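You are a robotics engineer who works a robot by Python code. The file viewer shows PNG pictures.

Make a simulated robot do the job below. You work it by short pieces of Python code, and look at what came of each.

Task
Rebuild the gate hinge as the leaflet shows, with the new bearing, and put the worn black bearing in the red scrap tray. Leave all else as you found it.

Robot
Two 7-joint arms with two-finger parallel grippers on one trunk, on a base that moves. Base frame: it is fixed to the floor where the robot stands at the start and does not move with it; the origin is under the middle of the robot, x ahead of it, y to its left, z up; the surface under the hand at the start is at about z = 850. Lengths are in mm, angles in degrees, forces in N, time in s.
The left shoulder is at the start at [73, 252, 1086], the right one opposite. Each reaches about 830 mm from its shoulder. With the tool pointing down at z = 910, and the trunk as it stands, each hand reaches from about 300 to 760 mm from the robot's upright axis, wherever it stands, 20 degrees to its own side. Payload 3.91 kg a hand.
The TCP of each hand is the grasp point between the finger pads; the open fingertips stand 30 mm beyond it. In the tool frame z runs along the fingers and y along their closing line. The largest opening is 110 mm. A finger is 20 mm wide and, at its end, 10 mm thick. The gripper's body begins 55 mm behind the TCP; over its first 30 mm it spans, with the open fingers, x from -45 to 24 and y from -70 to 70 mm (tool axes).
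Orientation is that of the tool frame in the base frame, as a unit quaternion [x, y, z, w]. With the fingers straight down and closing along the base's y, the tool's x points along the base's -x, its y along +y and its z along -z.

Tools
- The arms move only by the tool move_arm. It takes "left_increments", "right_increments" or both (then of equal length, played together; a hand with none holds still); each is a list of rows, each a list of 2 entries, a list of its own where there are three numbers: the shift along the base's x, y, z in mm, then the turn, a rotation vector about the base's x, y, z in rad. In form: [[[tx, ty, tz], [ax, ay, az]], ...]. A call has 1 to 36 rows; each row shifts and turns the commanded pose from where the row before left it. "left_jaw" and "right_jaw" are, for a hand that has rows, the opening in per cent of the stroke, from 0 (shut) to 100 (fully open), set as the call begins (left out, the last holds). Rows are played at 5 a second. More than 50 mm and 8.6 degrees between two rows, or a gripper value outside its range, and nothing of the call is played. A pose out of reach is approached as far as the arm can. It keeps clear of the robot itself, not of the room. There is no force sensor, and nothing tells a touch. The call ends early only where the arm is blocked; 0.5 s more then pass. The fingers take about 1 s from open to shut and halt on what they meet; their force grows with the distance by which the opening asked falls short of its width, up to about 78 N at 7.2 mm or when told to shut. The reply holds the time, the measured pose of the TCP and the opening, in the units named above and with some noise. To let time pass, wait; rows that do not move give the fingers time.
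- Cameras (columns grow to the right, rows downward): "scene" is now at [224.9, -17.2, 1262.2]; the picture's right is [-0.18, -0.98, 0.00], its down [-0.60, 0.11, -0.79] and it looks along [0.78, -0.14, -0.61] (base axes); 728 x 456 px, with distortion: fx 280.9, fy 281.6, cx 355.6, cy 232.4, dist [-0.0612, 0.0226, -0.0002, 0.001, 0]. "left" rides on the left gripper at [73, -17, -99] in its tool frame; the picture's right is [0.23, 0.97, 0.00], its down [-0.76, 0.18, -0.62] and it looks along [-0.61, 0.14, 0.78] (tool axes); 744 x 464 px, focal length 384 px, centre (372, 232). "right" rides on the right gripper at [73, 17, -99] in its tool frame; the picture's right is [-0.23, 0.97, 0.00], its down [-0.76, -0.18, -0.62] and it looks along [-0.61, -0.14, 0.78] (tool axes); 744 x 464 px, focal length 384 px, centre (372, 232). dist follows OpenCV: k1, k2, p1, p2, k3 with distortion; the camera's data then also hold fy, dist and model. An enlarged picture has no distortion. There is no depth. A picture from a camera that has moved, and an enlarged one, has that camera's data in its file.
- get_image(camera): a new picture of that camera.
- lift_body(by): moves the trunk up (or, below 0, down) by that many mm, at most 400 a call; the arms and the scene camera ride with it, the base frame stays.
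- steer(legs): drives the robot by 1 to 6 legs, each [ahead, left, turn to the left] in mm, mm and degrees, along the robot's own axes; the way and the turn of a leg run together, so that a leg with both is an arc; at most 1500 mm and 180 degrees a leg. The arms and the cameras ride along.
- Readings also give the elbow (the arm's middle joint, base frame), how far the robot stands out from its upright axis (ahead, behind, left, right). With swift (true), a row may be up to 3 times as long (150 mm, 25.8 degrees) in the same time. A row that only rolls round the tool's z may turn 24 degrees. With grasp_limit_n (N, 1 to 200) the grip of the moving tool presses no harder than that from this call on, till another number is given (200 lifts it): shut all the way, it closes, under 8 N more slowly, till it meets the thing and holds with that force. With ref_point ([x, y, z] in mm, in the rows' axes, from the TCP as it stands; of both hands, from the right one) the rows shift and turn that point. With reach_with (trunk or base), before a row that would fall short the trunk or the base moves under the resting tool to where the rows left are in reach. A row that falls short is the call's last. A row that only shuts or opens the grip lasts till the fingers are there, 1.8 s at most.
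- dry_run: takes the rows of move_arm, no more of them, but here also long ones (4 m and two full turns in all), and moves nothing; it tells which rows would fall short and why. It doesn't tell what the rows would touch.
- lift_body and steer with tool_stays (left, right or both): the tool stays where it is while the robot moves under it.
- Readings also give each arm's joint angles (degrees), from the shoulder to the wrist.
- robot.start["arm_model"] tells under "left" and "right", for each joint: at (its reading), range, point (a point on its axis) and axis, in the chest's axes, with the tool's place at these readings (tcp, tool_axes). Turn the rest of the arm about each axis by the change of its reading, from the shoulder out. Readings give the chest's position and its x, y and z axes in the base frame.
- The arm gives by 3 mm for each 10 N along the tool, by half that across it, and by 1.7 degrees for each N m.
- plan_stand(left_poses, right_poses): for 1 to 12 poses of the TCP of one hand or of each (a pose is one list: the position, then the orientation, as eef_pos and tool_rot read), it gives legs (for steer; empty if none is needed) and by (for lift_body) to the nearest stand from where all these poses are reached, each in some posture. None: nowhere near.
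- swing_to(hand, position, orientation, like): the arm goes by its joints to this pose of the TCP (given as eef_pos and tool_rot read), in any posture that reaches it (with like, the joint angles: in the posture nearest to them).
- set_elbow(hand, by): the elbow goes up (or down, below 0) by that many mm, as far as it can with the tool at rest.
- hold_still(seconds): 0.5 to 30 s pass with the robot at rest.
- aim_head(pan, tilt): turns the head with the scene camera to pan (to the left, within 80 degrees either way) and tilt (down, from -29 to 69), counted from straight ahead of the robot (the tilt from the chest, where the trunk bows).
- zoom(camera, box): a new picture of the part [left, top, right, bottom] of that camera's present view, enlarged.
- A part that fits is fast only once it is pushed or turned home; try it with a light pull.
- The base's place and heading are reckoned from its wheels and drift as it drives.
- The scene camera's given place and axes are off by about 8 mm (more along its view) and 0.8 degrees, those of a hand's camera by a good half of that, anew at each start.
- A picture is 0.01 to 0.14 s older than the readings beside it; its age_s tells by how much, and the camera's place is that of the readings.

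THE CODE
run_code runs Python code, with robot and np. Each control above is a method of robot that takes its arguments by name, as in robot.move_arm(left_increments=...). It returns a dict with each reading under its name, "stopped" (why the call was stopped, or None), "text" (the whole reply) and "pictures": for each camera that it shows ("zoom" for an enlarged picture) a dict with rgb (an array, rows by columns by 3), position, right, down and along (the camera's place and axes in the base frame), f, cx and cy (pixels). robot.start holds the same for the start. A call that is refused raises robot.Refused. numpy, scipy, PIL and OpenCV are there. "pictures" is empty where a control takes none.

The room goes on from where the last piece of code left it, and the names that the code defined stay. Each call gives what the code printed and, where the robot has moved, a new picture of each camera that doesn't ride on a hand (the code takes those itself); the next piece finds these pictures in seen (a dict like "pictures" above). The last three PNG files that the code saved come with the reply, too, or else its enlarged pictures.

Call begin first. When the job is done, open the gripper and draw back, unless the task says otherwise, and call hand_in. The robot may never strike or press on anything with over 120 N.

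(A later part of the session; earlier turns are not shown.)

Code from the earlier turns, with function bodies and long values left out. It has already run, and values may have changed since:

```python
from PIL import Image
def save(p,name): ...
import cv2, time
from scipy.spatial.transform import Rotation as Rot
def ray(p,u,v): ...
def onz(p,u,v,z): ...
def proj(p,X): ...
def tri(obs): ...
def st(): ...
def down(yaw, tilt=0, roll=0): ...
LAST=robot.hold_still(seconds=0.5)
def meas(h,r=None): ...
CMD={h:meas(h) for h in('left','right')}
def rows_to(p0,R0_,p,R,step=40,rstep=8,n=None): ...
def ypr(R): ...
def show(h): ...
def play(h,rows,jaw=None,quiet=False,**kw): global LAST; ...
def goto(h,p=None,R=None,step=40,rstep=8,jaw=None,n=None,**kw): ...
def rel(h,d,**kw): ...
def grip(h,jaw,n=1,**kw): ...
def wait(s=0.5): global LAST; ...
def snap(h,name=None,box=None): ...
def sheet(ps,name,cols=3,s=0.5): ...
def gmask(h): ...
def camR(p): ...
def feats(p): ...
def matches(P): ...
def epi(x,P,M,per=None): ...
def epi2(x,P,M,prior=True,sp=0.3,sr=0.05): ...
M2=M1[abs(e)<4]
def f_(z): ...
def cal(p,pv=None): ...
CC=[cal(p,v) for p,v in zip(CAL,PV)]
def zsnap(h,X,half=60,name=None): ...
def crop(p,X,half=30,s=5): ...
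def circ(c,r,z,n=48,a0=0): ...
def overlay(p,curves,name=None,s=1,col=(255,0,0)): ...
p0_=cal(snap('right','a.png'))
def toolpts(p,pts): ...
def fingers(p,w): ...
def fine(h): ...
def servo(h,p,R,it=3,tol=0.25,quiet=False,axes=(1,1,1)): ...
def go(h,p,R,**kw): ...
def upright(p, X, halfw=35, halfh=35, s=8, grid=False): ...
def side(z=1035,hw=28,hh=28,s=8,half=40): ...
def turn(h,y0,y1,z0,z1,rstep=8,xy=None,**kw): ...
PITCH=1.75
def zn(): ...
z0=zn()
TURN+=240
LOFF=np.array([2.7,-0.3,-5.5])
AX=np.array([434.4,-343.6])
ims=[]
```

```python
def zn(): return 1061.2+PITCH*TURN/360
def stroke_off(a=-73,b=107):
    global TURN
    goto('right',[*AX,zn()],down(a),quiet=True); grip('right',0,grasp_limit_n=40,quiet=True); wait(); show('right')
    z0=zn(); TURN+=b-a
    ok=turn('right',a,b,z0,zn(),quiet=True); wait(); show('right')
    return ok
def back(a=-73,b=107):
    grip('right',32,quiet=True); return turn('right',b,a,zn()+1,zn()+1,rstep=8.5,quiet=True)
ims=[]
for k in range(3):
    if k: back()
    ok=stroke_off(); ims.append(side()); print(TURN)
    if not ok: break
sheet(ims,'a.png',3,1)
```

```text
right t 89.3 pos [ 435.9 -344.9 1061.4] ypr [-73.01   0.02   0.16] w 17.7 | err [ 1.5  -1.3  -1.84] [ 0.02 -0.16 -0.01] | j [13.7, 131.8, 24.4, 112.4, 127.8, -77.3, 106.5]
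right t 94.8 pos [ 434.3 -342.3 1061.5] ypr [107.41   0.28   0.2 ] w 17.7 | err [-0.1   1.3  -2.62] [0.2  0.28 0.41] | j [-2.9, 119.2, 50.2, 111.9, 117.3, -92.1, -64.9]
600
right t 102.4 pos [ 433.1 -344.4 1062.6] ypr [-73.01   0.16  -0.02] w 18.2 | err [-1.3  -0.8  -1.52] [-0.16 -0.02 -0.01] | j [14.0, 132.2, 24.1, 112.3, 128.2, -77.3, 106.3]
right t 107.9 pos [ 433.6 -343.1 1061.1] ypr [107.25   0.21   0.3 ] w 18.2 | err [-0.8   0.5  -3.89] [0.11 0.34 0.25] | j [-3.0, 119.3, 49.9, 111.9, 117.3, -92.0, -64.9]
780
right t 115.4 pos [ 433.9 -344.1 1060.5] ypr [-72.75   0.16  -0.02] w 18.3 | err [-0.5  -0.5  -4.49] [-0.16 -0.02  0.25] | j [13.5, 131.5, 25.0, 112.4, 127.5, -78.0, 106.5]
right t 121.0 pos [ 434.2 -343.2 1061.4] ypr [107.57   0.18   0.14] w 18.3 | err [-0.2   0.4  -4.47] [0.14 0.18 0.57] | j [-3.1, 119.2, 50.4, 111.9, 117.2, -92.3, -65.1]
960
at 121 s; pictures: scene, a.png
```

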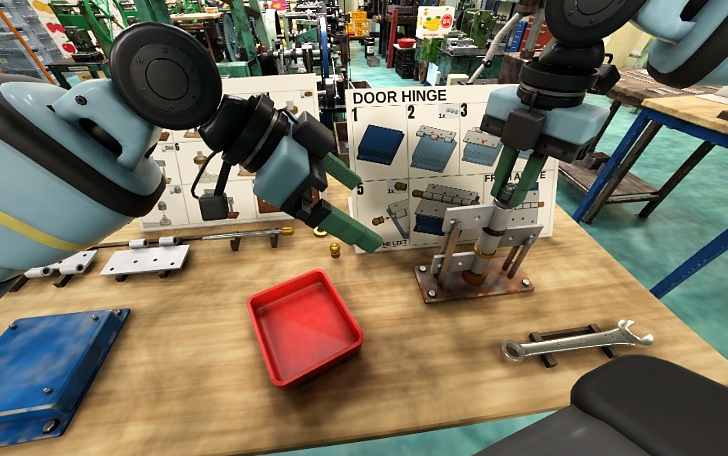

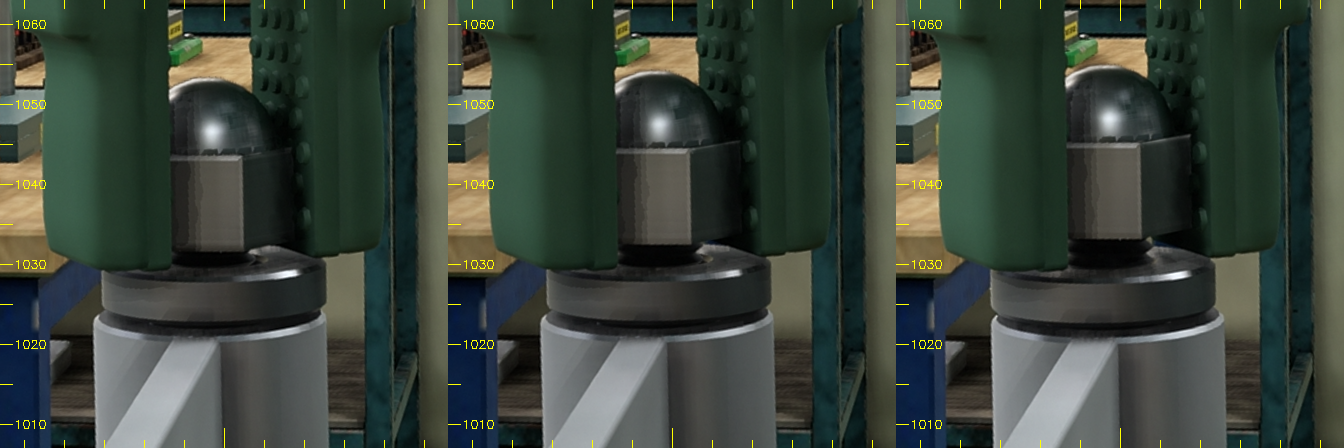

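```python
grip('right',32); wait(); show('right')
rel('right',[0,0,5]); wait(); show('right')
rel('right',[0,0,5]); wait(); show('right')
play('right',[[[0,0,0.04],[0,0,0]]]*36); play('right',[[[0,0,0.04],[0,0,0]]]*36);play('right',[[[0,0,0.04],[0,0,0]]]*36); wait(); show('right')
```

```text
right t 121.6 pos [ 434.  -344.1 1061.7] ypr [107.57   0.21   0.3 ] w 35.1 | err [-0.4  -0.5  -4.17] [0.11 0.34 0.57] | j [-3.1, 119.1, 50.3, 111.8, 117.1, -92.2, -65.3]
right t 122.1 pos [ 434.  -344.  1061.9] ypr [107.57   0.18   0.14] w 35.1 | err [-0.4  -0.4  -3.97] [0.14 0.18 0.57] | j [-3.1, 119.1, 50.3, 111.9, 117.1, -92.2, -65.2]
right t 122.7 pos [ 434.2 -344.8 1066. ] ypr [107.57   0.18   0.14] w 35.1 | err [-0.2  -1.2  -4.87] [0.14 0.18 0.57] | j [-2.7, 119.3, 50.5, 111.4, 117.6, -92.8, -65.4]
right t 123.2 pos [ 434.1 -344.7 1066.1] ypr [107.57   0.18   0.14] w 35.1 | err [-0.3  -1.1  -4.77] [0.14 0.18 0.57] | j [-2.7, 119.4, 50.5, 111.4, 117.6, -92.8, -65.3]
right t 123.9 pos [ 434.3 -343.5 1071.1] ypr [107.57   0.18   0.14] w 35.1 | err [-0.1   0.1  -4.77] [0.14 0.18 0.57] | j [-2.3, 119.6, 50.7, 111.0, 118.1, -93.3, -65.5]
right t 124.4 pos [ 434.4 -345.2 1072.4] ypr [107.57   0.18   0.14] w 35.1 | err [ 0.   -1.6  -3.47] [0.14 0.18 0.57] | j [-2.3, 119.6, 50.7, 111.0, 118.0, -93.3, -65.5]
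right t 131.7 pos [ 434.4 -345.2 1072.4] ypr [107.57   0.18   0.14] w 35.1 | err [ 0.   -1.6  -4.91] [0.14 0.18 0.57] | j [-2.3, 119.6, 50.7, 111.0, 118.0, -93.3, -65.5]
right t 139.0 pos [ 434.4 -345.2 1072.4] ypr [107.57   0.18   0.14] w 35.1 | err [ 0.   -1.6  -6.35] [0.14 0.18 0.57] | j [-2.3, 119.6, 50.7, 111.0, 118.0, -93.3, -65.5]
right t 146.3 pos [ 434.4 -345.2 1072.4] ypr [107.57   0.18   0.14] w 35.1 | err [ 0.   -1.6  -7.79] [0.14 0.18 0.57] | j [-2.3, 119.6, 50.7, 111.0, 118.0, -93.3, -65.5]
right t 146.8 pos [ 434.4 -345.2 1072.4] ypr [107.57   0.18   0.14] w 35.1 | err [ 0.   -1.6  -7.79] [0.14 0.18 0.57] | j [-2.3, 119.6, 50.7, 111.0, 118.0, -93.3, -65.5]
at 147 s; pictures: scene
```

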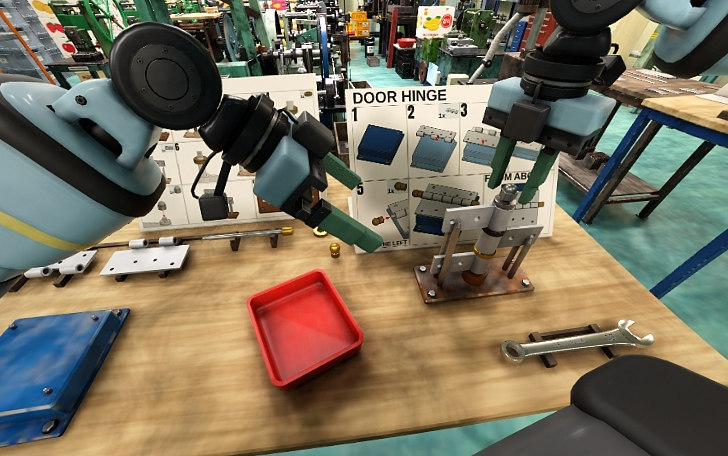

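```python
TRUE={h:CMD[h] for h in CMD}   # what was really sent
def play(h,rows,jaw=None,quiet=False,**kw):
    global LAST
    for i in range(0,len(rows),36):
        p,R=CMD[h]; tp,tR=TRUE[h]; out=[]
        for t,w in rows[i:i+36]:
            p=p+np.array(t);R=Rot.from_rotvec(w)*R
            t2=np.round(p-tp,1); w2=np.round((R*tR.inv()).as_rotvec(),3)
            tp=tp+t2; tR=Rot.from_rotvec(w2)*tR; out.append([t2.tolist(),w2.tolist()])
        a={h+'_increments':out}
        if jaw is not None: a[h+'_jaw']=jaw
        LAST=robot.move_arm(**a,**kw)
        CMD[h]=(p,R); TRUE[h]=(tp,tR)
        if LAST['stopped'] or 'short' in LAST['text'] or 'block' in LAST['text']:
            print('STOPPED',LAST['stopped'],LAST['text'].split('\n')[-2:]); show(h); CMD[h]=TRUE[h]=meas(h); return False
    if not quiet: show(h)
    return True
def resync(h,ds=([0,0,6],[2,0,0],[0,2,0],[0,0,3],[-2,0,0],[0,-2,0],[0,0,-3],[0,0,-6])):
    E=[];W=[]
    for d in ds:
        rel(h,d,quiet=True); wait(0.6); m,Mr=meas(h); E.append(m-CMD[h][0]); W.append((Mr*CMD[h][1].inv()).as_rotvec())
    E=np.array(E);W=np.array(W); print('resync',E.mean(0),E.std(0),np.degrees(W.mean(0)),np.degrees(W.std(0)))
    for D_ in(CMD,TRUE): D_[h]=(D_[h][0]+E.mean(0),Rot.from_rotvec(W.mean(0))*D_[h][1])
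resync('right')
show('right')
```

```text
resync [-0.36 -0.8  -8.99] [0.29 0.44 0.97] [0.14 0.18 0.57] [0. 0. 0.]
right t 156.1 pos [ 434.2 -343.6 1070.7] ypr [107.57   0.18   0.14] w 35.1 | err [ 0.16  0.8  -0.5 ] [ 0.  0. -0.] | j [-2.2, 119.6, 50.4, 111.1, 118.1, -93.1, -65.5]
at 156 s; pictures: scene
```

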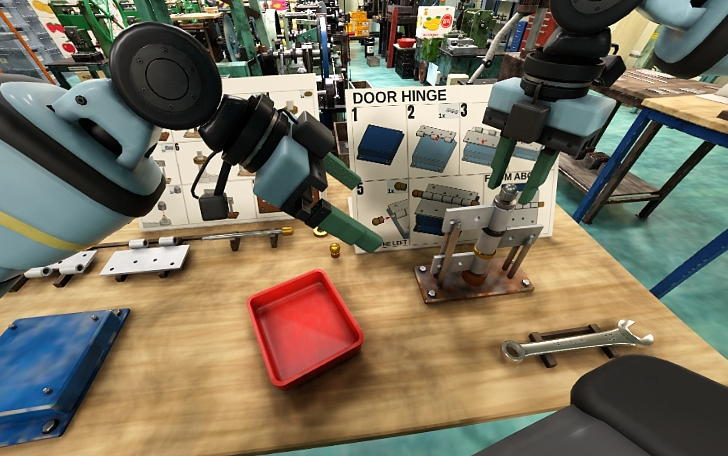

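```python
def zn(): return 1060.8+PITCH*TURN/360
goto('right',[*AX,zn()+3],down(107),quiet=True)
back(); ims=[side()]
stroke_off(); ims.append(side()); print(TURN)
rel('right',[0,0,2]); wait(); show('right'); ims.append(side())
sheet(ims,'a.png',3,1)
```

```text
right t 164.1 pos [ 433.8 -343.1 1064.5] ypr [-73.17  -0.09  -0.07] w 18.1 | err [-0.6   0.5  -0.97] [ 0.07  0.09 -0.17] | j [13.6, 131.8, 25.0, 111.9, 128.2, -78.2, 106.6]
right t 169.6 pos [ 433.6 -342.6 1065.7] ypr [106.67   0.12   0.23] w 18.1 | err [-0.8   1.   -0.64] [ 0.04  0.25 -0.33] | j [-2.8, 119.5, 50.5, 111.6, 117.5, -92.7, -64.3]
1140
right t 170.0 pos [ 433.5 -342.6 1065.7] ypr [106.58   0.12   0.23] w 18.1 | err [-0.9   1.   -2.64] [ 0.04  0.25 -0.42] | j [-2.8, 119.5, 50.5, 111.6, 117.6, -92.7, -64.3]
right t 170.5 pos [ 433.4 -342.6 1065.7] ypr [106.58   0.02   0.16] w 18.1 | err [-1.    1.   -2.64] [-0.02  0.16 -0.42] | j [-2.7, 119.5, 50.5, 111.7, 117.5, -92.6, -64.2]
at 171 s; pictures: scene, a.png
```

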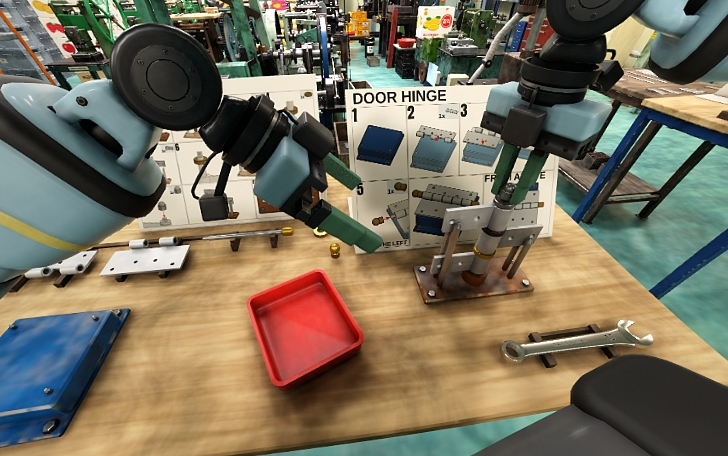

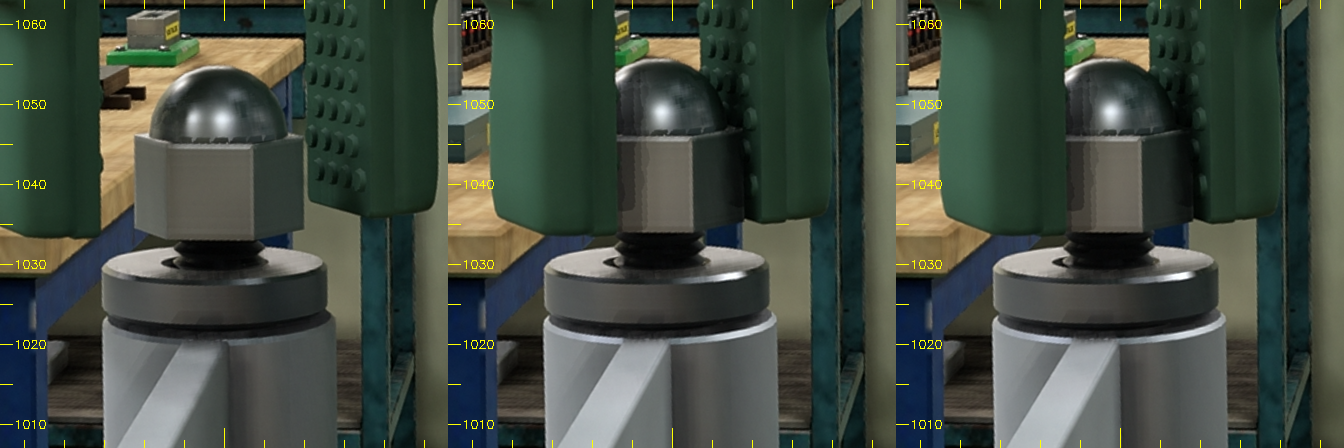

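```python
ims=[]
for k in range(4):
    goto('right',[*AX,zn()],down(107),quiet=True)
    back(); stroke_off(); zb=meas('right')[0][2]; ims.append(side())
    rel('right',[0,0,2.5],quiet=True); wait(0.8); show('right'); print(TURN); ims.append(side())
    if meas('right')[0][2]-zb>1.2: print('rose'); break
sheet(ims,'a.png',4,0.75)
```

```text
right t 178.7 pos [ 434.4 -343.3 1066.3] ypr [-73.33  -0.28  -0.21] w 18.3 | err [ 0.    0.3  -0.04] [ 0.2   0.28 -0.33] | j [13.6, 131.8, 25.4, 111.4, 128.5, -78.8, 106.6]
right t 184.2 pos [ 435.1 -344.1 1066.7] ypr [106.67   0.05   0.32] w 18.3 | err [ 0.7  -0.5  -0.52] [-0.05  0.32 -0.33] | j [-3.5, 119.4, 51.5, 111.6, 117.3, -93.1, -63.8]
right t 185.6 pos [ 435.5 -344.6 1066.8] ypr [106.83  -0.04   0.25] w 18.3 | err [ 1.1  -1.   -2.92] [-0.12  0.23 -0.17] | j [-3.5, 119.4, 51.5, 111.5, 117.4, -93.2, -64.3]
1320
right t 193.8 pos [ 434.5 -344.2 1067.9] ypr [-73.01   0.07  -0.09] w 17.9 | err [ 0.1  -0.6   0.68] [-0.09  0.07 -0.01] | j [13.5, 131.5, 25.9, 111.6, 128.0, -79.2, 106.7]
right t 199.3 pos [ 433.5 -343.7 1067. ] ypr [106.67   0.23  -0.12] w 17.9 | err [-0.9  -0.1  -1.09] [ 0.25 -0.04 -0.33] | j [-3.5, 119.1, 51.7, 111.6, 117.3, -93.2, -64.1]
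right t 200.6 pos [ 435.  -343.7 1071.5] ypr [106.67   0.23  -0.12] w 17.9 | err [ 0.6  -0.1   0.91] [ 0.25 -0.04 -0.33] | j [-3.4, 119.3, 51.8, 111.2, 117.5, -93.4, -64.2]
1500
rose
at 201 s; pictures: scene, a.png
```

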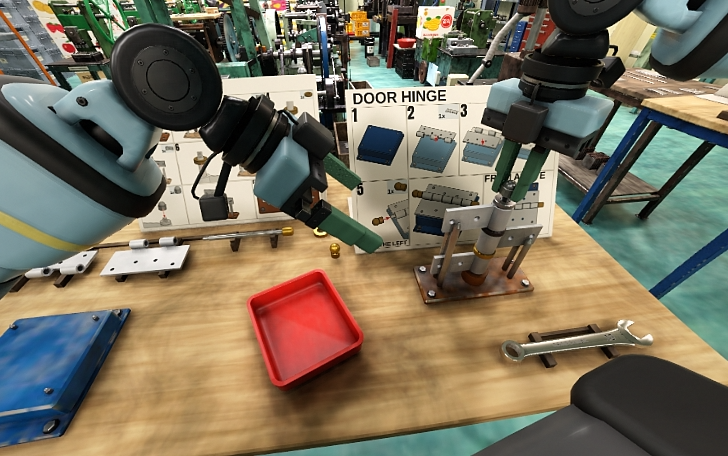

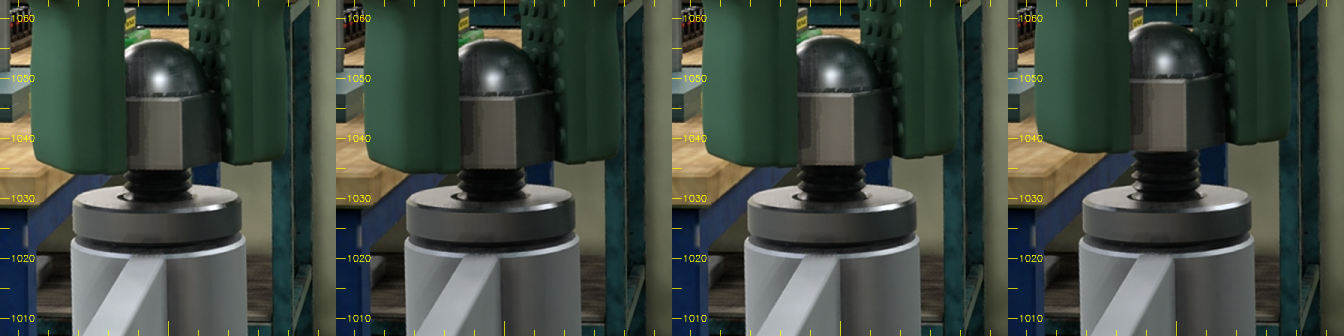

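```python
rel('right',[0,0,6],step=2); ims=[side(1040)]
rel('right',[0,0,20],step=5); ims.append(side(1040))
sheet(ims,'a.png',2,1.3)
# table plane from the calibration views
pts=[]
for m in M2:
    a,b=CC[int(m[0])],CC[int(m[1])]
    if np.linalg.norm(a['position']-b['position'])<60: continue
    X,e=tri([(a,m[4],m[5]),(b,m[6],m[7])])
    if max(e)<0.15: pts.append(X)
pts=np.array(pts); t=pts[(pts[:,2]>835)&(pts[:,2]<865)&(pts[:,0]<520)]
print(len(pts),len(t),np.histogram(t[:,2],bins=np.arange(840,866,1)))
print('ring',tri([(CC[1],464,284),(CC[2],714,91),(cal(p0_) if isinstance(p0_,dict) else CC[1],666,159)]))
```

```text
right t 201.4 pos [ 433.9 -343.7 1077.6] ypr [106.67   0.23  -0.12] w 17.9 | err [-0.5  -0.1   1.01] [ 0.25 -0.04 -0.33] | j [-2.8, 119.6, 52.1, 110.6, 118.1, -94.1, -64.4]
right t 202.6 pos [ 434.5 -342.9 1097.8] ypr [106.67   0.23  -0.12] w 17.9 | err [0.1  0.7  1.21] [ 0.25 -0.04 -0.33] | j [-1.4, 120.7, 52.9, 108.5, 119.9, -96.2, -65.2]
3720 311 (array([ 0,  0,  0,  2,  2,  4,  2,  7, 14, 40, 53, 42, 18,  6,  9,  3,  6,  6, 14,  8,  5, 20, 10, 19, 21]), array([840, 841, 842, 843, 844, 845, 846, 847, 848, 849, 850, 851, 852, 853, 854, 855, 856, 857, 858, 859, 860, 861, 862, 863, 864, 865]))
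ring (array([ 646.03, -126.  ,  863.61]), [0.43, 1.05, 1.41])
at 203 s; pictures: scene, a.png
```

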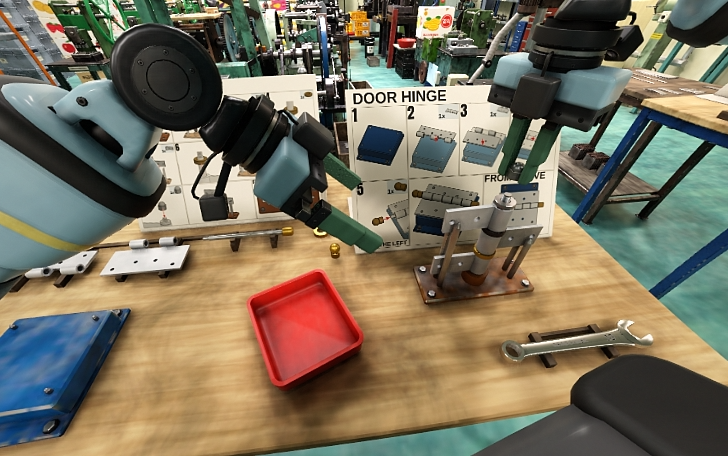

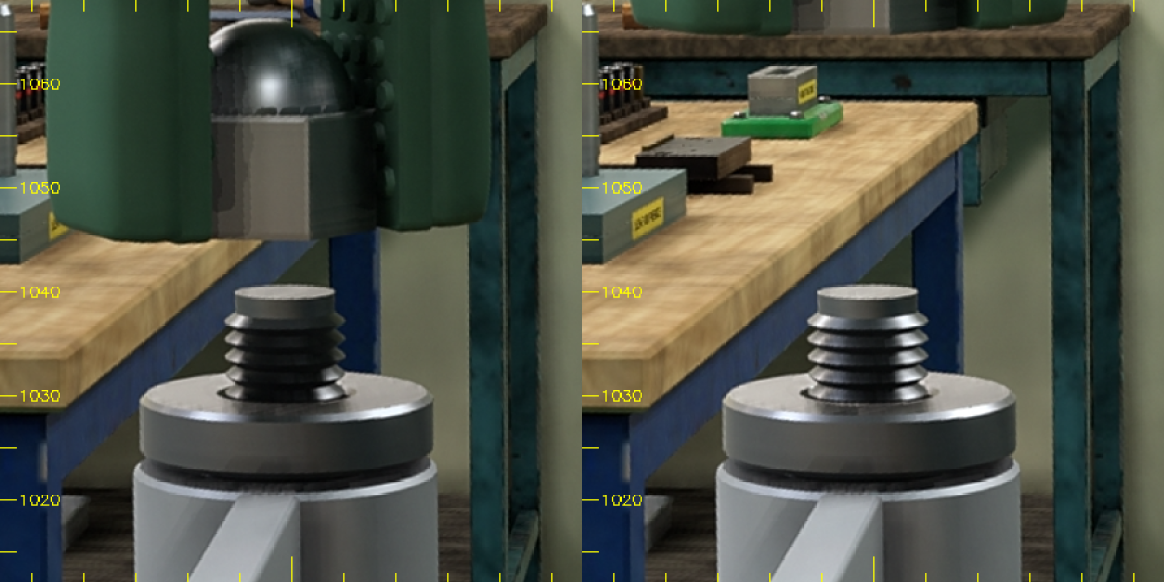

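```python
LV=([460,-120,1070],down(-100,45)); LB=([470,0,1100],down(-100,45))
CMD['left']=TRUE['left']=(np.array(LV[0],float),LV[1])
goto('left',*LB)
NUT=np.array([325,-165.])
turn('right',107,-13,1100,1100,quiet=True)
p0,R0_=CMD['right']
print(robot.dry_run(right_increments=rows_to(p0,R0_,[*NUT,1100],down(-13))+rows_to(np.array([*NUT,1100]),down(-13),[*NUT,880],down(-13)))['text'])
goto('right',[340,-220,1100],down(-13)); wait()
snap('right','a.png')
```

```text
left t 203.8 pos [ 471.    -1.5 1099.6] ypr [-99.8   45.25  -0.31] w 109.9 | err [ 1.  -1.5 -0.4] [-0.21  0.26 -0.02] | j [114.9, 24.7, -55.5, 98.7, 108.9, -81.3, -23.5]
every row is in reach
right t 208.4 pos [ 339.8 -218.3 1100.8] ypr [-13.09   0.03  -0.23] w 17.9 | err [-0.2  1.7  0.8] [-0.23  0.03 -0.09] | j [14.0, 135.1, 47.8, 127.6, 137.2, -80.3, 72.3]
at 209 s; pictures: scene, a.png
```

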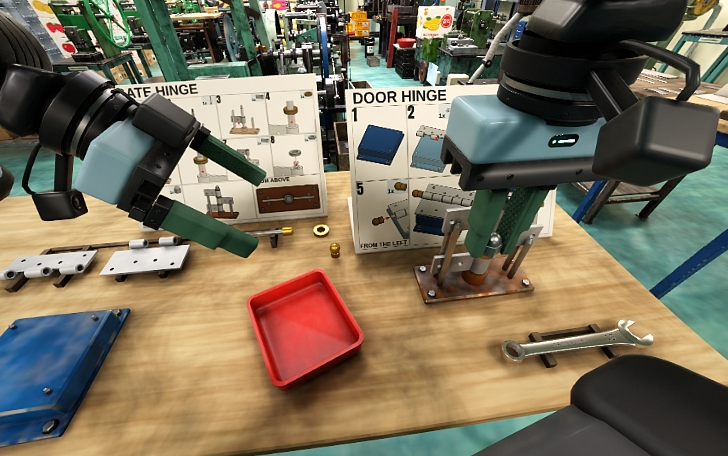

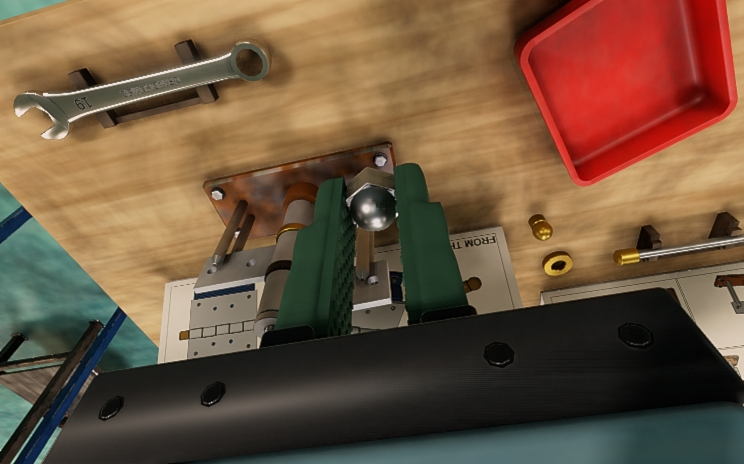

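```python
p=cal(snap('right'))
for n,(u,v,z) in dict(wring=(250,62,872),trayc=(518,45,885),trayc2=(580,185,885),plateFL=(393,142,860),plateFR=(204,181,860),ring=(557,264,858),knob=(542,231,875)).items(): print(n,onz(p,u,v,z))
NUT=np.array([320,-150.])
goto('right',[*NUT,1000],down(-13)); goto('right',[*NUT,895],down(-13),step=25); wait(); show('right')
snap('right','a.png')
def touch(h,zs,thr=1.8):
    for z in zs:
        c=CMD[h][0].copy(); c[2]=z
        goto(h,c,quiet=True); wait(); m=meas(h)[0]; print('  cmd',z,'meas',m)
        if m[2]-z>thr: return True
    return False
touch('right',[887,884,882,880.5,879])
snap('right','b.png',[292,130,452,230]);
```

```text
wring [ 298.03 -309.62  872.  ]
trayc [ 377.59 -115.59  885.  ]
trayc2 [527.7  -91.24 885.  ]
plateFL [ 418.3 -236.9  860. ]
plateFR [ 370.89 -427.11  860.  ]
ring [ 654.5 -124.5  858. ]
knob [ 577.89 -133.44  875.  ]
right t 210.2 pos [ 320.7 -150.   998.5] ypr [-13.09  -0.1   -0.13] w 17.9 | err [ 0.7  0.  -1.5] [-0.1   0.13 -0.09] | j [-9.4, 142.2, 61.8, 137.8, 121.6, -68.1, 97.0]
right t 211.7 pos [ 318.8 -150.4  894.9] ypr [-13.09  -0.1   -0.13] w 17.9 | err [-1.2 -0.4 -0.1] [-0.1   0.13 -0.09] | j [-33.0, 141.5, 63.8, 142.0, 95.8, -68.8, 110.8]
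right t 212.2 pos [ 318.6 -150.1  895.2] ypr [-13.09  -0.1   -0.13] w 17.9 | err [-1.4 -0.1  0.2] [-0.1   0.13 -0.09] | j [-32.9, 141.5, 63.8, 142.0, 95.9, -68.8, 110.8]
  cmd 887 meas [ 319.8 -150.   886.9]
  cmd 884 meas [ 318.4 -150.1  883.9]
  cmd 882 meas [ 320.2 -148.9  882.9]
  cmd 880.5 meas [ 320.5 -149.6  879.8]
  cmd 879 meas [ 320.6 -149.5  879.7]
at 217 s; pictures: scene, a.png, b.png
```

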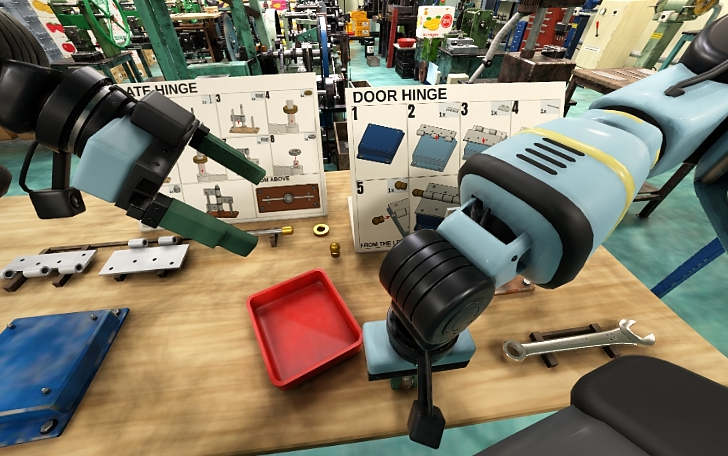

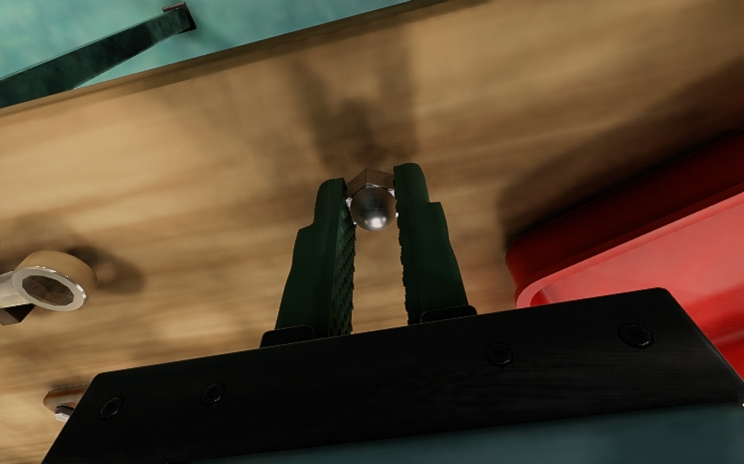

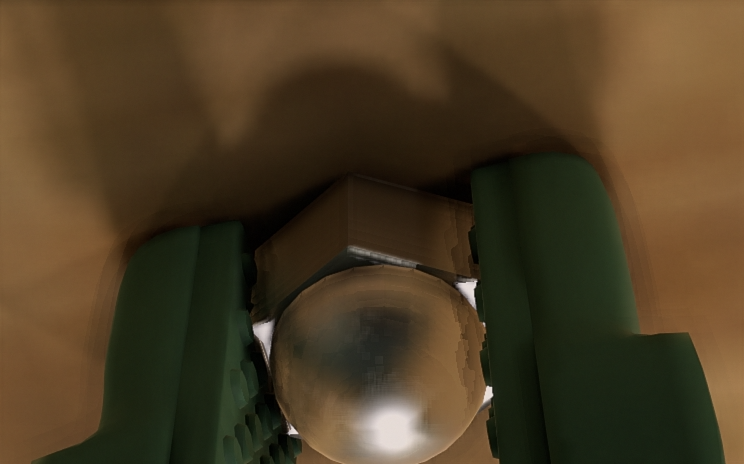

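```python
print(LAST['right_elbow'])
touch('right',[877.8])
goto('right',[*NUT,879.7]); wait()
zn_=cal(snap('right',None,[292,130,452,260])); NUTPOSE=meas('right')
grip('right',32); wait()
zn2=cal(snap('right','a.png',[292,130,452,260]))
goto('right',[*NUT,920],step=10); snap('right','b.png')
goto('right',[*NUT,1100]); 
```

```text
[334.1, -437.3, 1186.0]
  cmd 877.8 meas [ 320.3 -149.3  879.7]
right t 218.7 pos [ 320.7 -150.1  880.3] ypr [-13.09  -0.1   -0.13] w 17.9 | err [ 0.7 -0.1  0.6] [-0.1   0.13 -0.09] | j [-34.5, 142.2, 61.8, 141.8, 92.7, -67.5, 111.8]
right t 219.8 pos [ 320.6 -150.1  880.4] ypr [-13.09  -0.1   -0.13] w 35.2 | err [ 0.6 -0.1  0.7] [-0.1   0.13 -0.09] | j [-34.5, 142.3, 61.8, 141.8, 92.7, -67.5, 111.8]
right t 221.6 pos [ 320.7 -149.6  919.7] ypr [-12.97   0.01  -0.11] w 35.2 | err [ 0.7  0.4 -0.3] [-0.11  0.01  0.03] | j [-30.4, 140.5, 66.3, 141.6, 100.7, -70.5, 108.7]
right t 223.2 pos [ 319.4 -148.6 1098. ] ypr [-12.97  -0.1   -0.13] w 35.2 | err [-0.6  1.4 -2. ] [-0.1   0.13  0.03] | j [-12.7, 138.4, 82.5, 127.5, 131.7, -88.8, 96.1]
at 223 s; pictures: scene, a.png, b.png
```

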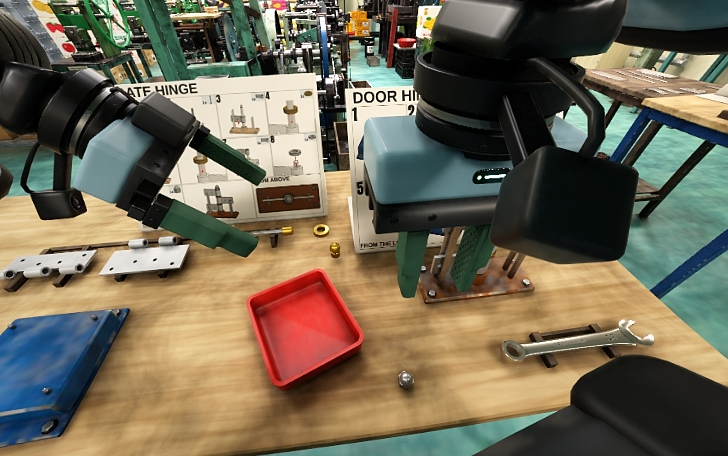

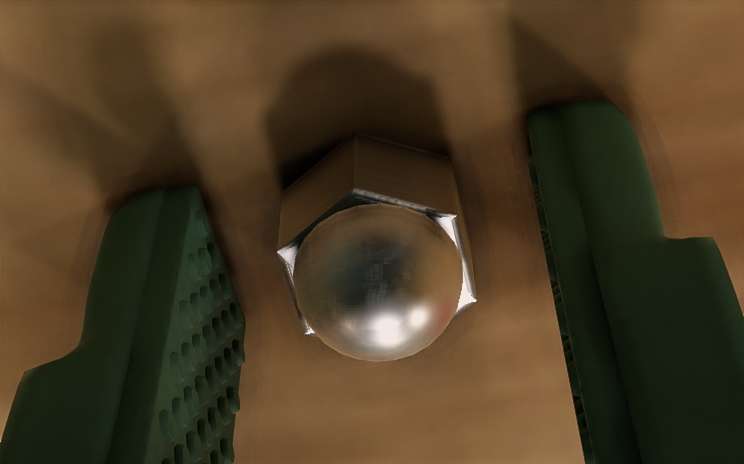

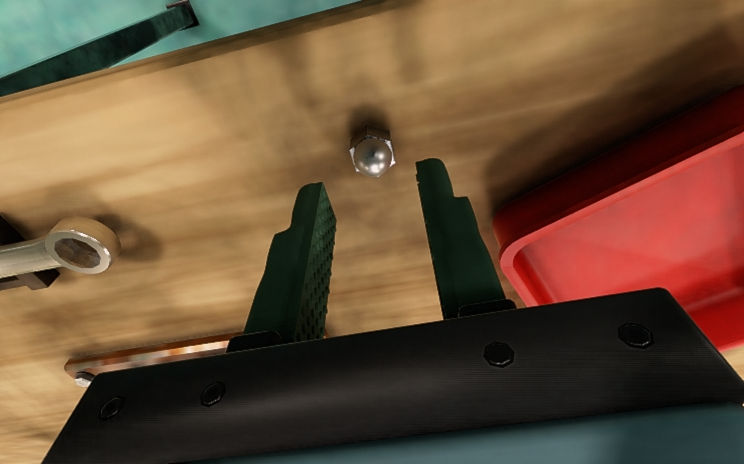

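```python
goto('right',[*AX,1100],down(-13),jaw=40); goto('left',*LV); print(LAST['right_elbow'])
goto('right',[*AX,1065],step=15); goto('right',[*AX,1055.3],step=3); wait(); show('right')
ims=[side()]
zw0=cal(snap('right','b.png',[292,130,452,260]))
sheet(ims,'a.png',1,1.3)
```

```text
right t 224.8 pos [ 433.3 -343.3 1098. ] ypr [-12.97  -0.13   0.1 ] w 44.1 | err [-1.1  0.3 -2. ] [0.13 0.1  0.03] | j [-18.9, 116.7, 76.1, 108.4, 114.4, -105.6, 59.3]
left t 226.1 pos [ 460.4 -122.5 1070. ] ypr [-99.68  45.07  -0.37] w 109.9 | err [ 0.4 -2.5  0. ] [-0.03  0.27  0.06] | j [116.2, 8.8, -62.9, 90.9, 100.2, -73.7, -18.6]
[211.8, -535.1, 1194.1]
right t 227.1 pos [ 434.6 -342.7 1063.1] ypr [-13.09  -0.1   -0.13] w 44.1 | err [ 0.2  0.9 -1.9] [-0.1   0.13 -0.09] | j [-20.6, 115.0, 73.8, 111.9, 111.8, -101.8, 59.9]
right t 228.1 pos [ 434.  -342.9 1054.3] ypr [-12.97  -0.1   -0.13] w 44.1 | err [-0.4  0.7 -1. ] [-0.1   0.13  0.03] | j [-21.1, 114.5, 73.1, 112.8, 111.1, -100.7, 60.0]
right t 228.6 pos [ 434.  -342.9 1054.4] ypr [-13.09  -0.1   -0.13] w 44.1 | err [-0.4  0.7 -0.9] [-0.1   0.13 -0.09] | j [-21.1, 114.5, 73.1, 112.8, 111.1, -100.7, 60.0]
at 229 s; pictures: scene, b.png, a.png
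```

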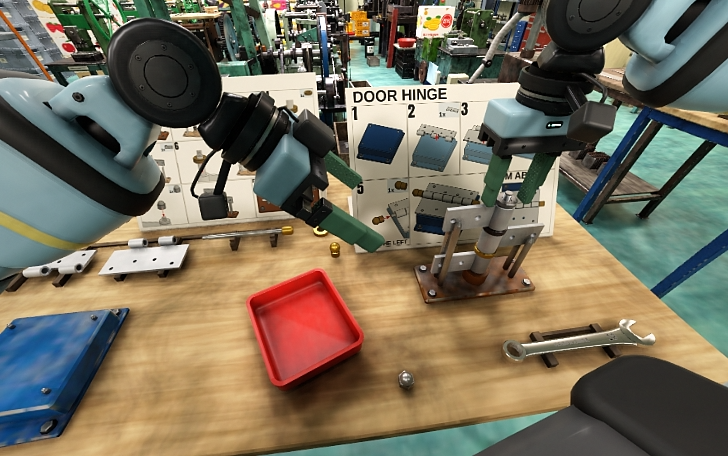

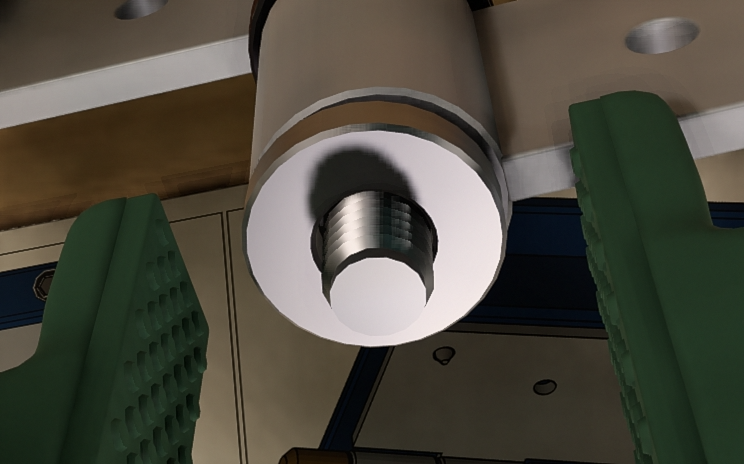

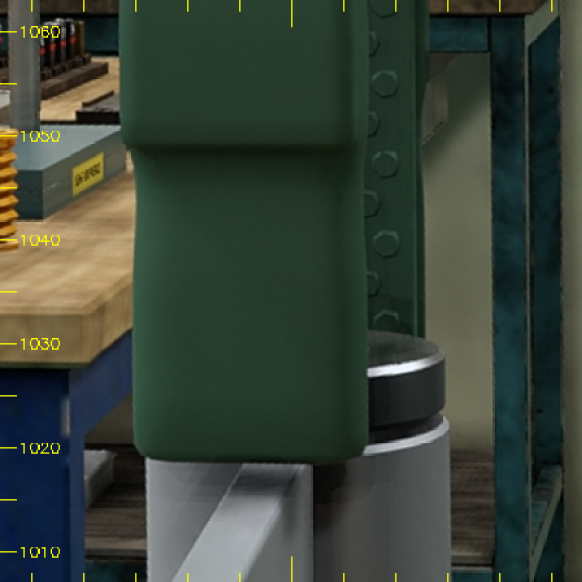

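```python
grip('right',0,grasp_limit_n=25); wait(); show('right'); WG=meas('right')
zw1=cal(snap('right',None,[292,130,452,260])); ims=[side()]
rel('right',[0,0,5],step=1.5); wait(); ims.append(side())
zw2=cal(snap('right',None,[292,130,452,260]))
rel('right',[0,0,17],step=2.5); wait(); ims.append(side()); show('right')
zw3=cal(snap('right',None,[292,130,452,260]))
sheet(ims,'a.png',3,1); sheet([zw1,zw2,zw3],'b.png',2,0.9)
```

```text
right t 230.2 pos [ 434.  -342.9 1054.5] ypr [-13.09  -0.1   -0.13] w 28.4 | err [-0.4  0.7 -0.8] [-0.1   0.13 -0.09] | j [-21.1, 114.5, 73.1, 112.8, 111.1, -100.8, 60.0]
right t 230.7 pos [ 434.  -342.9 1054.5] ypr [-13.09  -0.1   -0.13] w 28.4 | err [-0.4  0.7 -0.8] [-0.1   0.13 -0.09] | j [-21.1, 114.5, 73.1, 112.8, 111.1, -100.8, 60.0]
right t 231.7 pos [ 432.7 -344.4 1061.1] ypr [-13.09  -0.1   -0.13] w 28.4 | err [-1.7 -0.8  0.8] [-0.1   0.13 -0.09] | j [-20.6, 114.7, 73.3, 112.3, 111.5, -101.2, 59.9]
right t 233.9 pos [ 434.1 -344.8 1076.2] ypr [-13.09  -0.1   -0.13] w 28.4 | err [-0.3 -1.2 -1.1] [-0.1   0.13 -0.09] | j [-19.0, 115.7, 73.7, 110.5, 113.0, -103.0, 59.5]
right t 234.4 pos [ 434.1 -344.7 1076.1] ypr [-13.09  -0.1   -0.13] w 28.4 | err [-0.3 -1.1 -1.2] [-0.1   0.13 -0.09] | j [-19.0, 115.8, 73.7, 110.5, 113.0, -103.0, 59.5]
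at 234 s; pictures: scene, a.png, b.png
```

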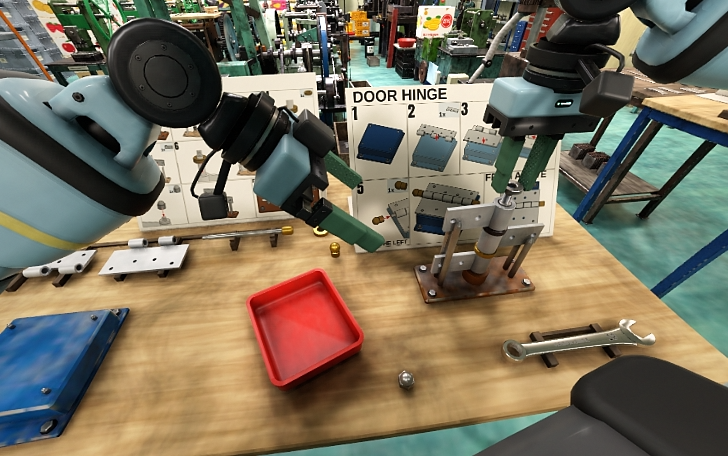

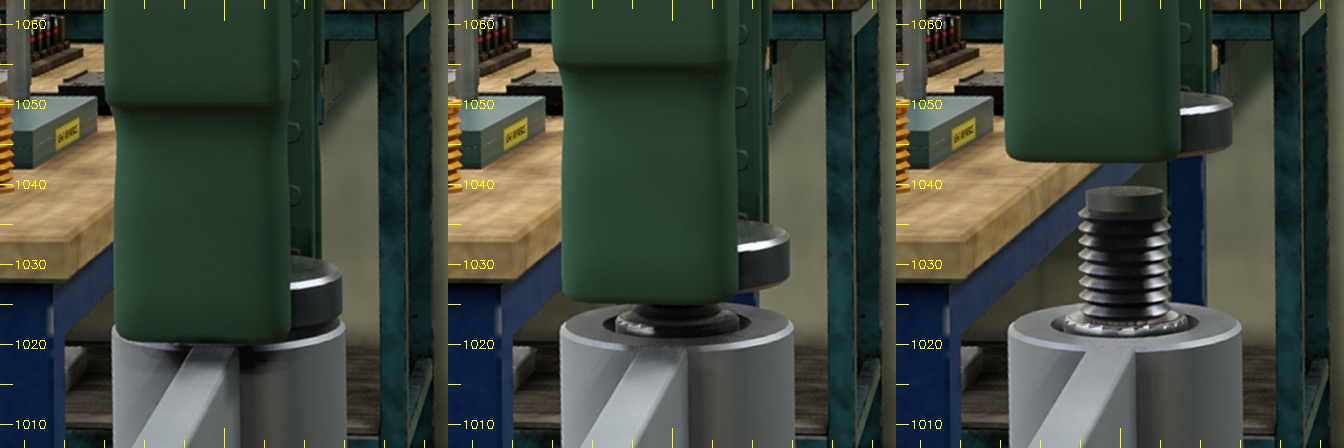

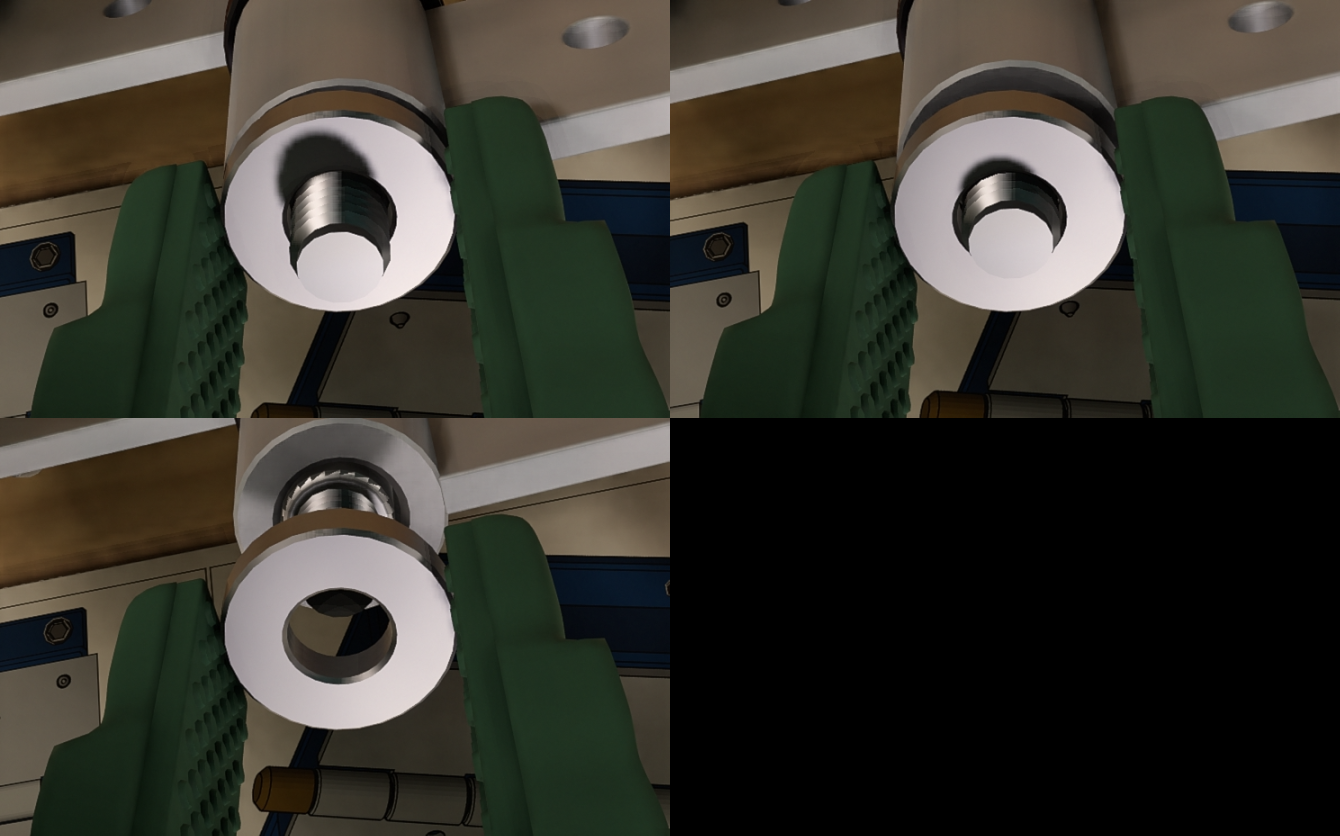

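```python
WAS=np.array([335,-220.])
goto('right',[*AX,1100]); goto('right',[*WAS,1100]); goto('right',[*WAS,895],step=25); print(LAST['right_elbow'])
touch('right',[886,883,881,879.5,878])
goto('right',[*WAS,879.7]); wait(); show('right'); WASPOSE=meas('right')
zw4=cal(snap('right',None,[292,130,452,260]))
grip('right',40); wait()
zw5=cal(snap('right',None,[292,130,452,260]))
goto('right',[*WAS,920],step=10); snap('right','b.png')
goto('right',[*WAS,1100]); sheet([zw4,zw5],'a.png',2,0.9)
```

```text
right t 235.1 pos [ 434.6 -341.9 1100.9] ypr [-12.97  -0.1   -0.13] w 28.4 | err [0.2 1.7 0.9] [-0.1   0.13  0.03] | j [-16.9, 117.3, 74.2, 108.0, 115.0, -105.2, 59.0]
right t 236.5 pos [ 334.1 -221.2 1100. ] ypr [-13.09   0.03  -0.23] w 28.4 | err [-0.9 -1.2  0. ] [-0.23  0.03 -0.09] | j [-13.6, 125.5, 81.4, 128.6, 128.4, -96.3, 87.3]
right t 238.7 pos [ 333.9 -218.5  892.4] ypr [-12.97  -0.1   -0.13] w 28.4 | err [-1.1  1.5 -2.6] [-0.1   0.13  0.03] | j [-34.4, 124.6, 63.3, 142.8, 93.7, -75.7, 96.6]
[273.3, -512.5, 1157.8]
  cmd 886 meas [ 335.5 -220.4  885.5]
  cmd 883 meas [ 335.6 -218.5  883.1]
  cmd 881 meas [ 335.1 -219.3  881. ]
  cmd 879.5 meas [ 333.4 -219.3  880. ]
  cmd 878 meas [ 333.6 -219.3  880. ]
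right t 244.6 pos [ 335.  -217.9  880.5] ypr [-12.97  -0.1   -0.13] w 28.4 | err [0.  2.1 0.8] [-0.1   0.13  0.03] | j [-35.8, 124.9, 61.6, 142.4, 91.0, -74.3, 96.9]
right t 245.1 pos [ 335.  -217.9  880.5] ypr [-12.97  -0.1   -0.13] w 28.4 | err [0.  2.1 0.8] [-0.1   0.13  0.03] | j [-35.8, 124.9, 61.6, 142.4, 91.0, -74.3, 97.0]
right t 245.6 pos [ 335.  -217.9  880.2] ypr [-12.97  -0.1   -0.13] w 43.7 | err [0.  2.1 0.5] [-0.1   0.13  0.03] | j [-35.9, 124.9, 61.6, 142.4, 90.9, -74.2, 97.0]
right t 247.5 pos [ 334.6 -217.6  920.4] ypr [-12.97   0.03  -0.23] w 44.0 | err [-0.4  2.4  0.4] [-0.23  0.03  0.03] | j [-30.8, 123.8, 65.9, 142.5, 99.4, -78.0, 95.0]
right t 249.1 pos [ 333.4 -217.5 1101.4] ypr [-12.97  -0.1   -0.13] w 44.0 | err [-1.6  2.5  1.4] [-0.1   0.13  0.03] | j [-12.1, 126.2, 79.9, 128.3, 128.9, -95.5, 86.9]
at 249 s; pictures: scene, b.png, a.png
```

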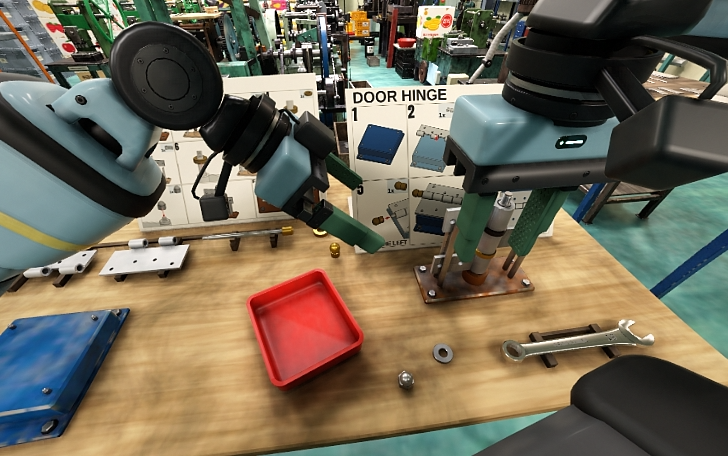

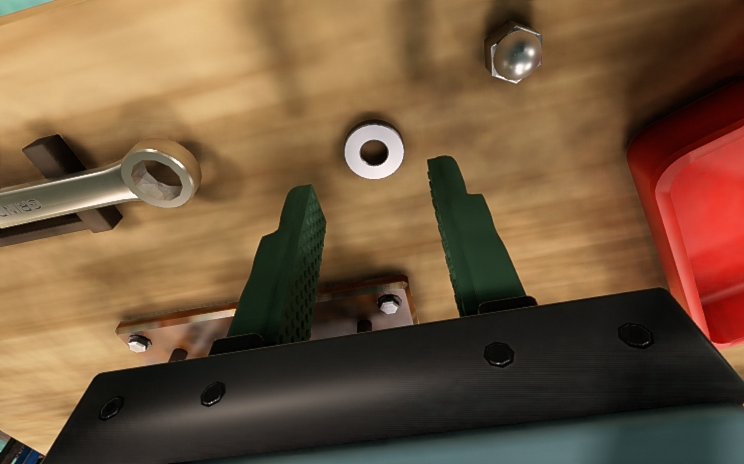

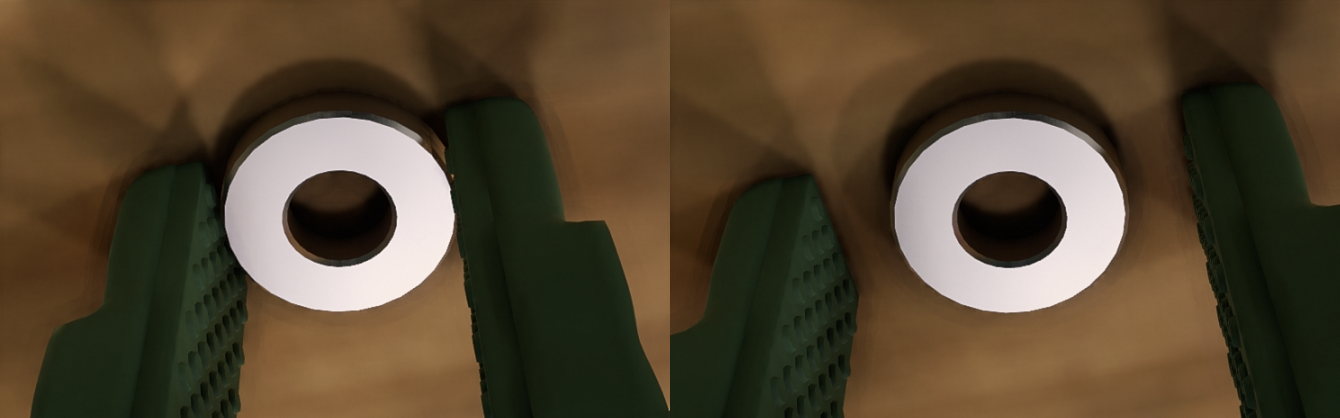

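```python
goto('right',[380,-450,1120],down(-30)); wait(); p=cal(snap('right'))
LEAF=np.array([380,-565.]); u=np.array([np.cos(np.radians(76)),np.sin(np.radians(76))])
overlay(p,[circ(LEAF,15,850),circ(LEAF,40,850),np.array([[*LEAF,850],[*(LEAF+85*u),850]])],'a.png')
goto('right',[*AX,1100],down(0)); turn('right',0,76,1100,1100); wait(); p=cal(snap('right',None,[252,40,492,280]))
n=np.array([-u[1],u[0]])
def rect(c,u,r0,r1,t,z):
    n=np.array([-u[1],u[0]]); return np.array([[*(c+a*u+b*n),z] for a,b in((r0,-t),(r1,-t),(r1,t),(r0,t),(r0,-t))])
overlay(p,[circ(AX,14.5,1022.5),circ(AX,4.8,1041),rect(AX,u,14,85,3,1022.5)],'b.png',1.5)
Image.fromarray(side(1000,45,55,6,70)).save('c.png')
```

```text
right t 250.9 pos [ 380.3 -451.  1119.5] ypr [-30.13  -0.08  -0.14] w 44.0 | err [ 0.3 -1.  -0.5] [-0.08  0.14 -0.13] | j [2.3, 102.9, 60.2, 107.6, 112.1, -115.4, 62.2]
right t 252.7 pos [ 435.1 -341.9 1098. ] ypr [-0.11 -0.11 -0.23] w 44.0 | err [ 0.7  1.7 -2. ] [-0.23  0.11 -0.11] | j [-7.0, 119.4, 60.3, 108.4, 117.9, -99.5, 43.6]
right t 255.1 pos [ 434.3 -343.5 1100.8] ypr [76.19  0.18 -0.14] w 44.0 | err [-0.1  0.1  0.8] [ 0.14 -0.18  0.19] | j [-12.8, 117.8, 68.9, 108.1, 116.0, -103.0, -31.2]
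at 256 s; pictures: scene, a.png, b.png, c.png
```

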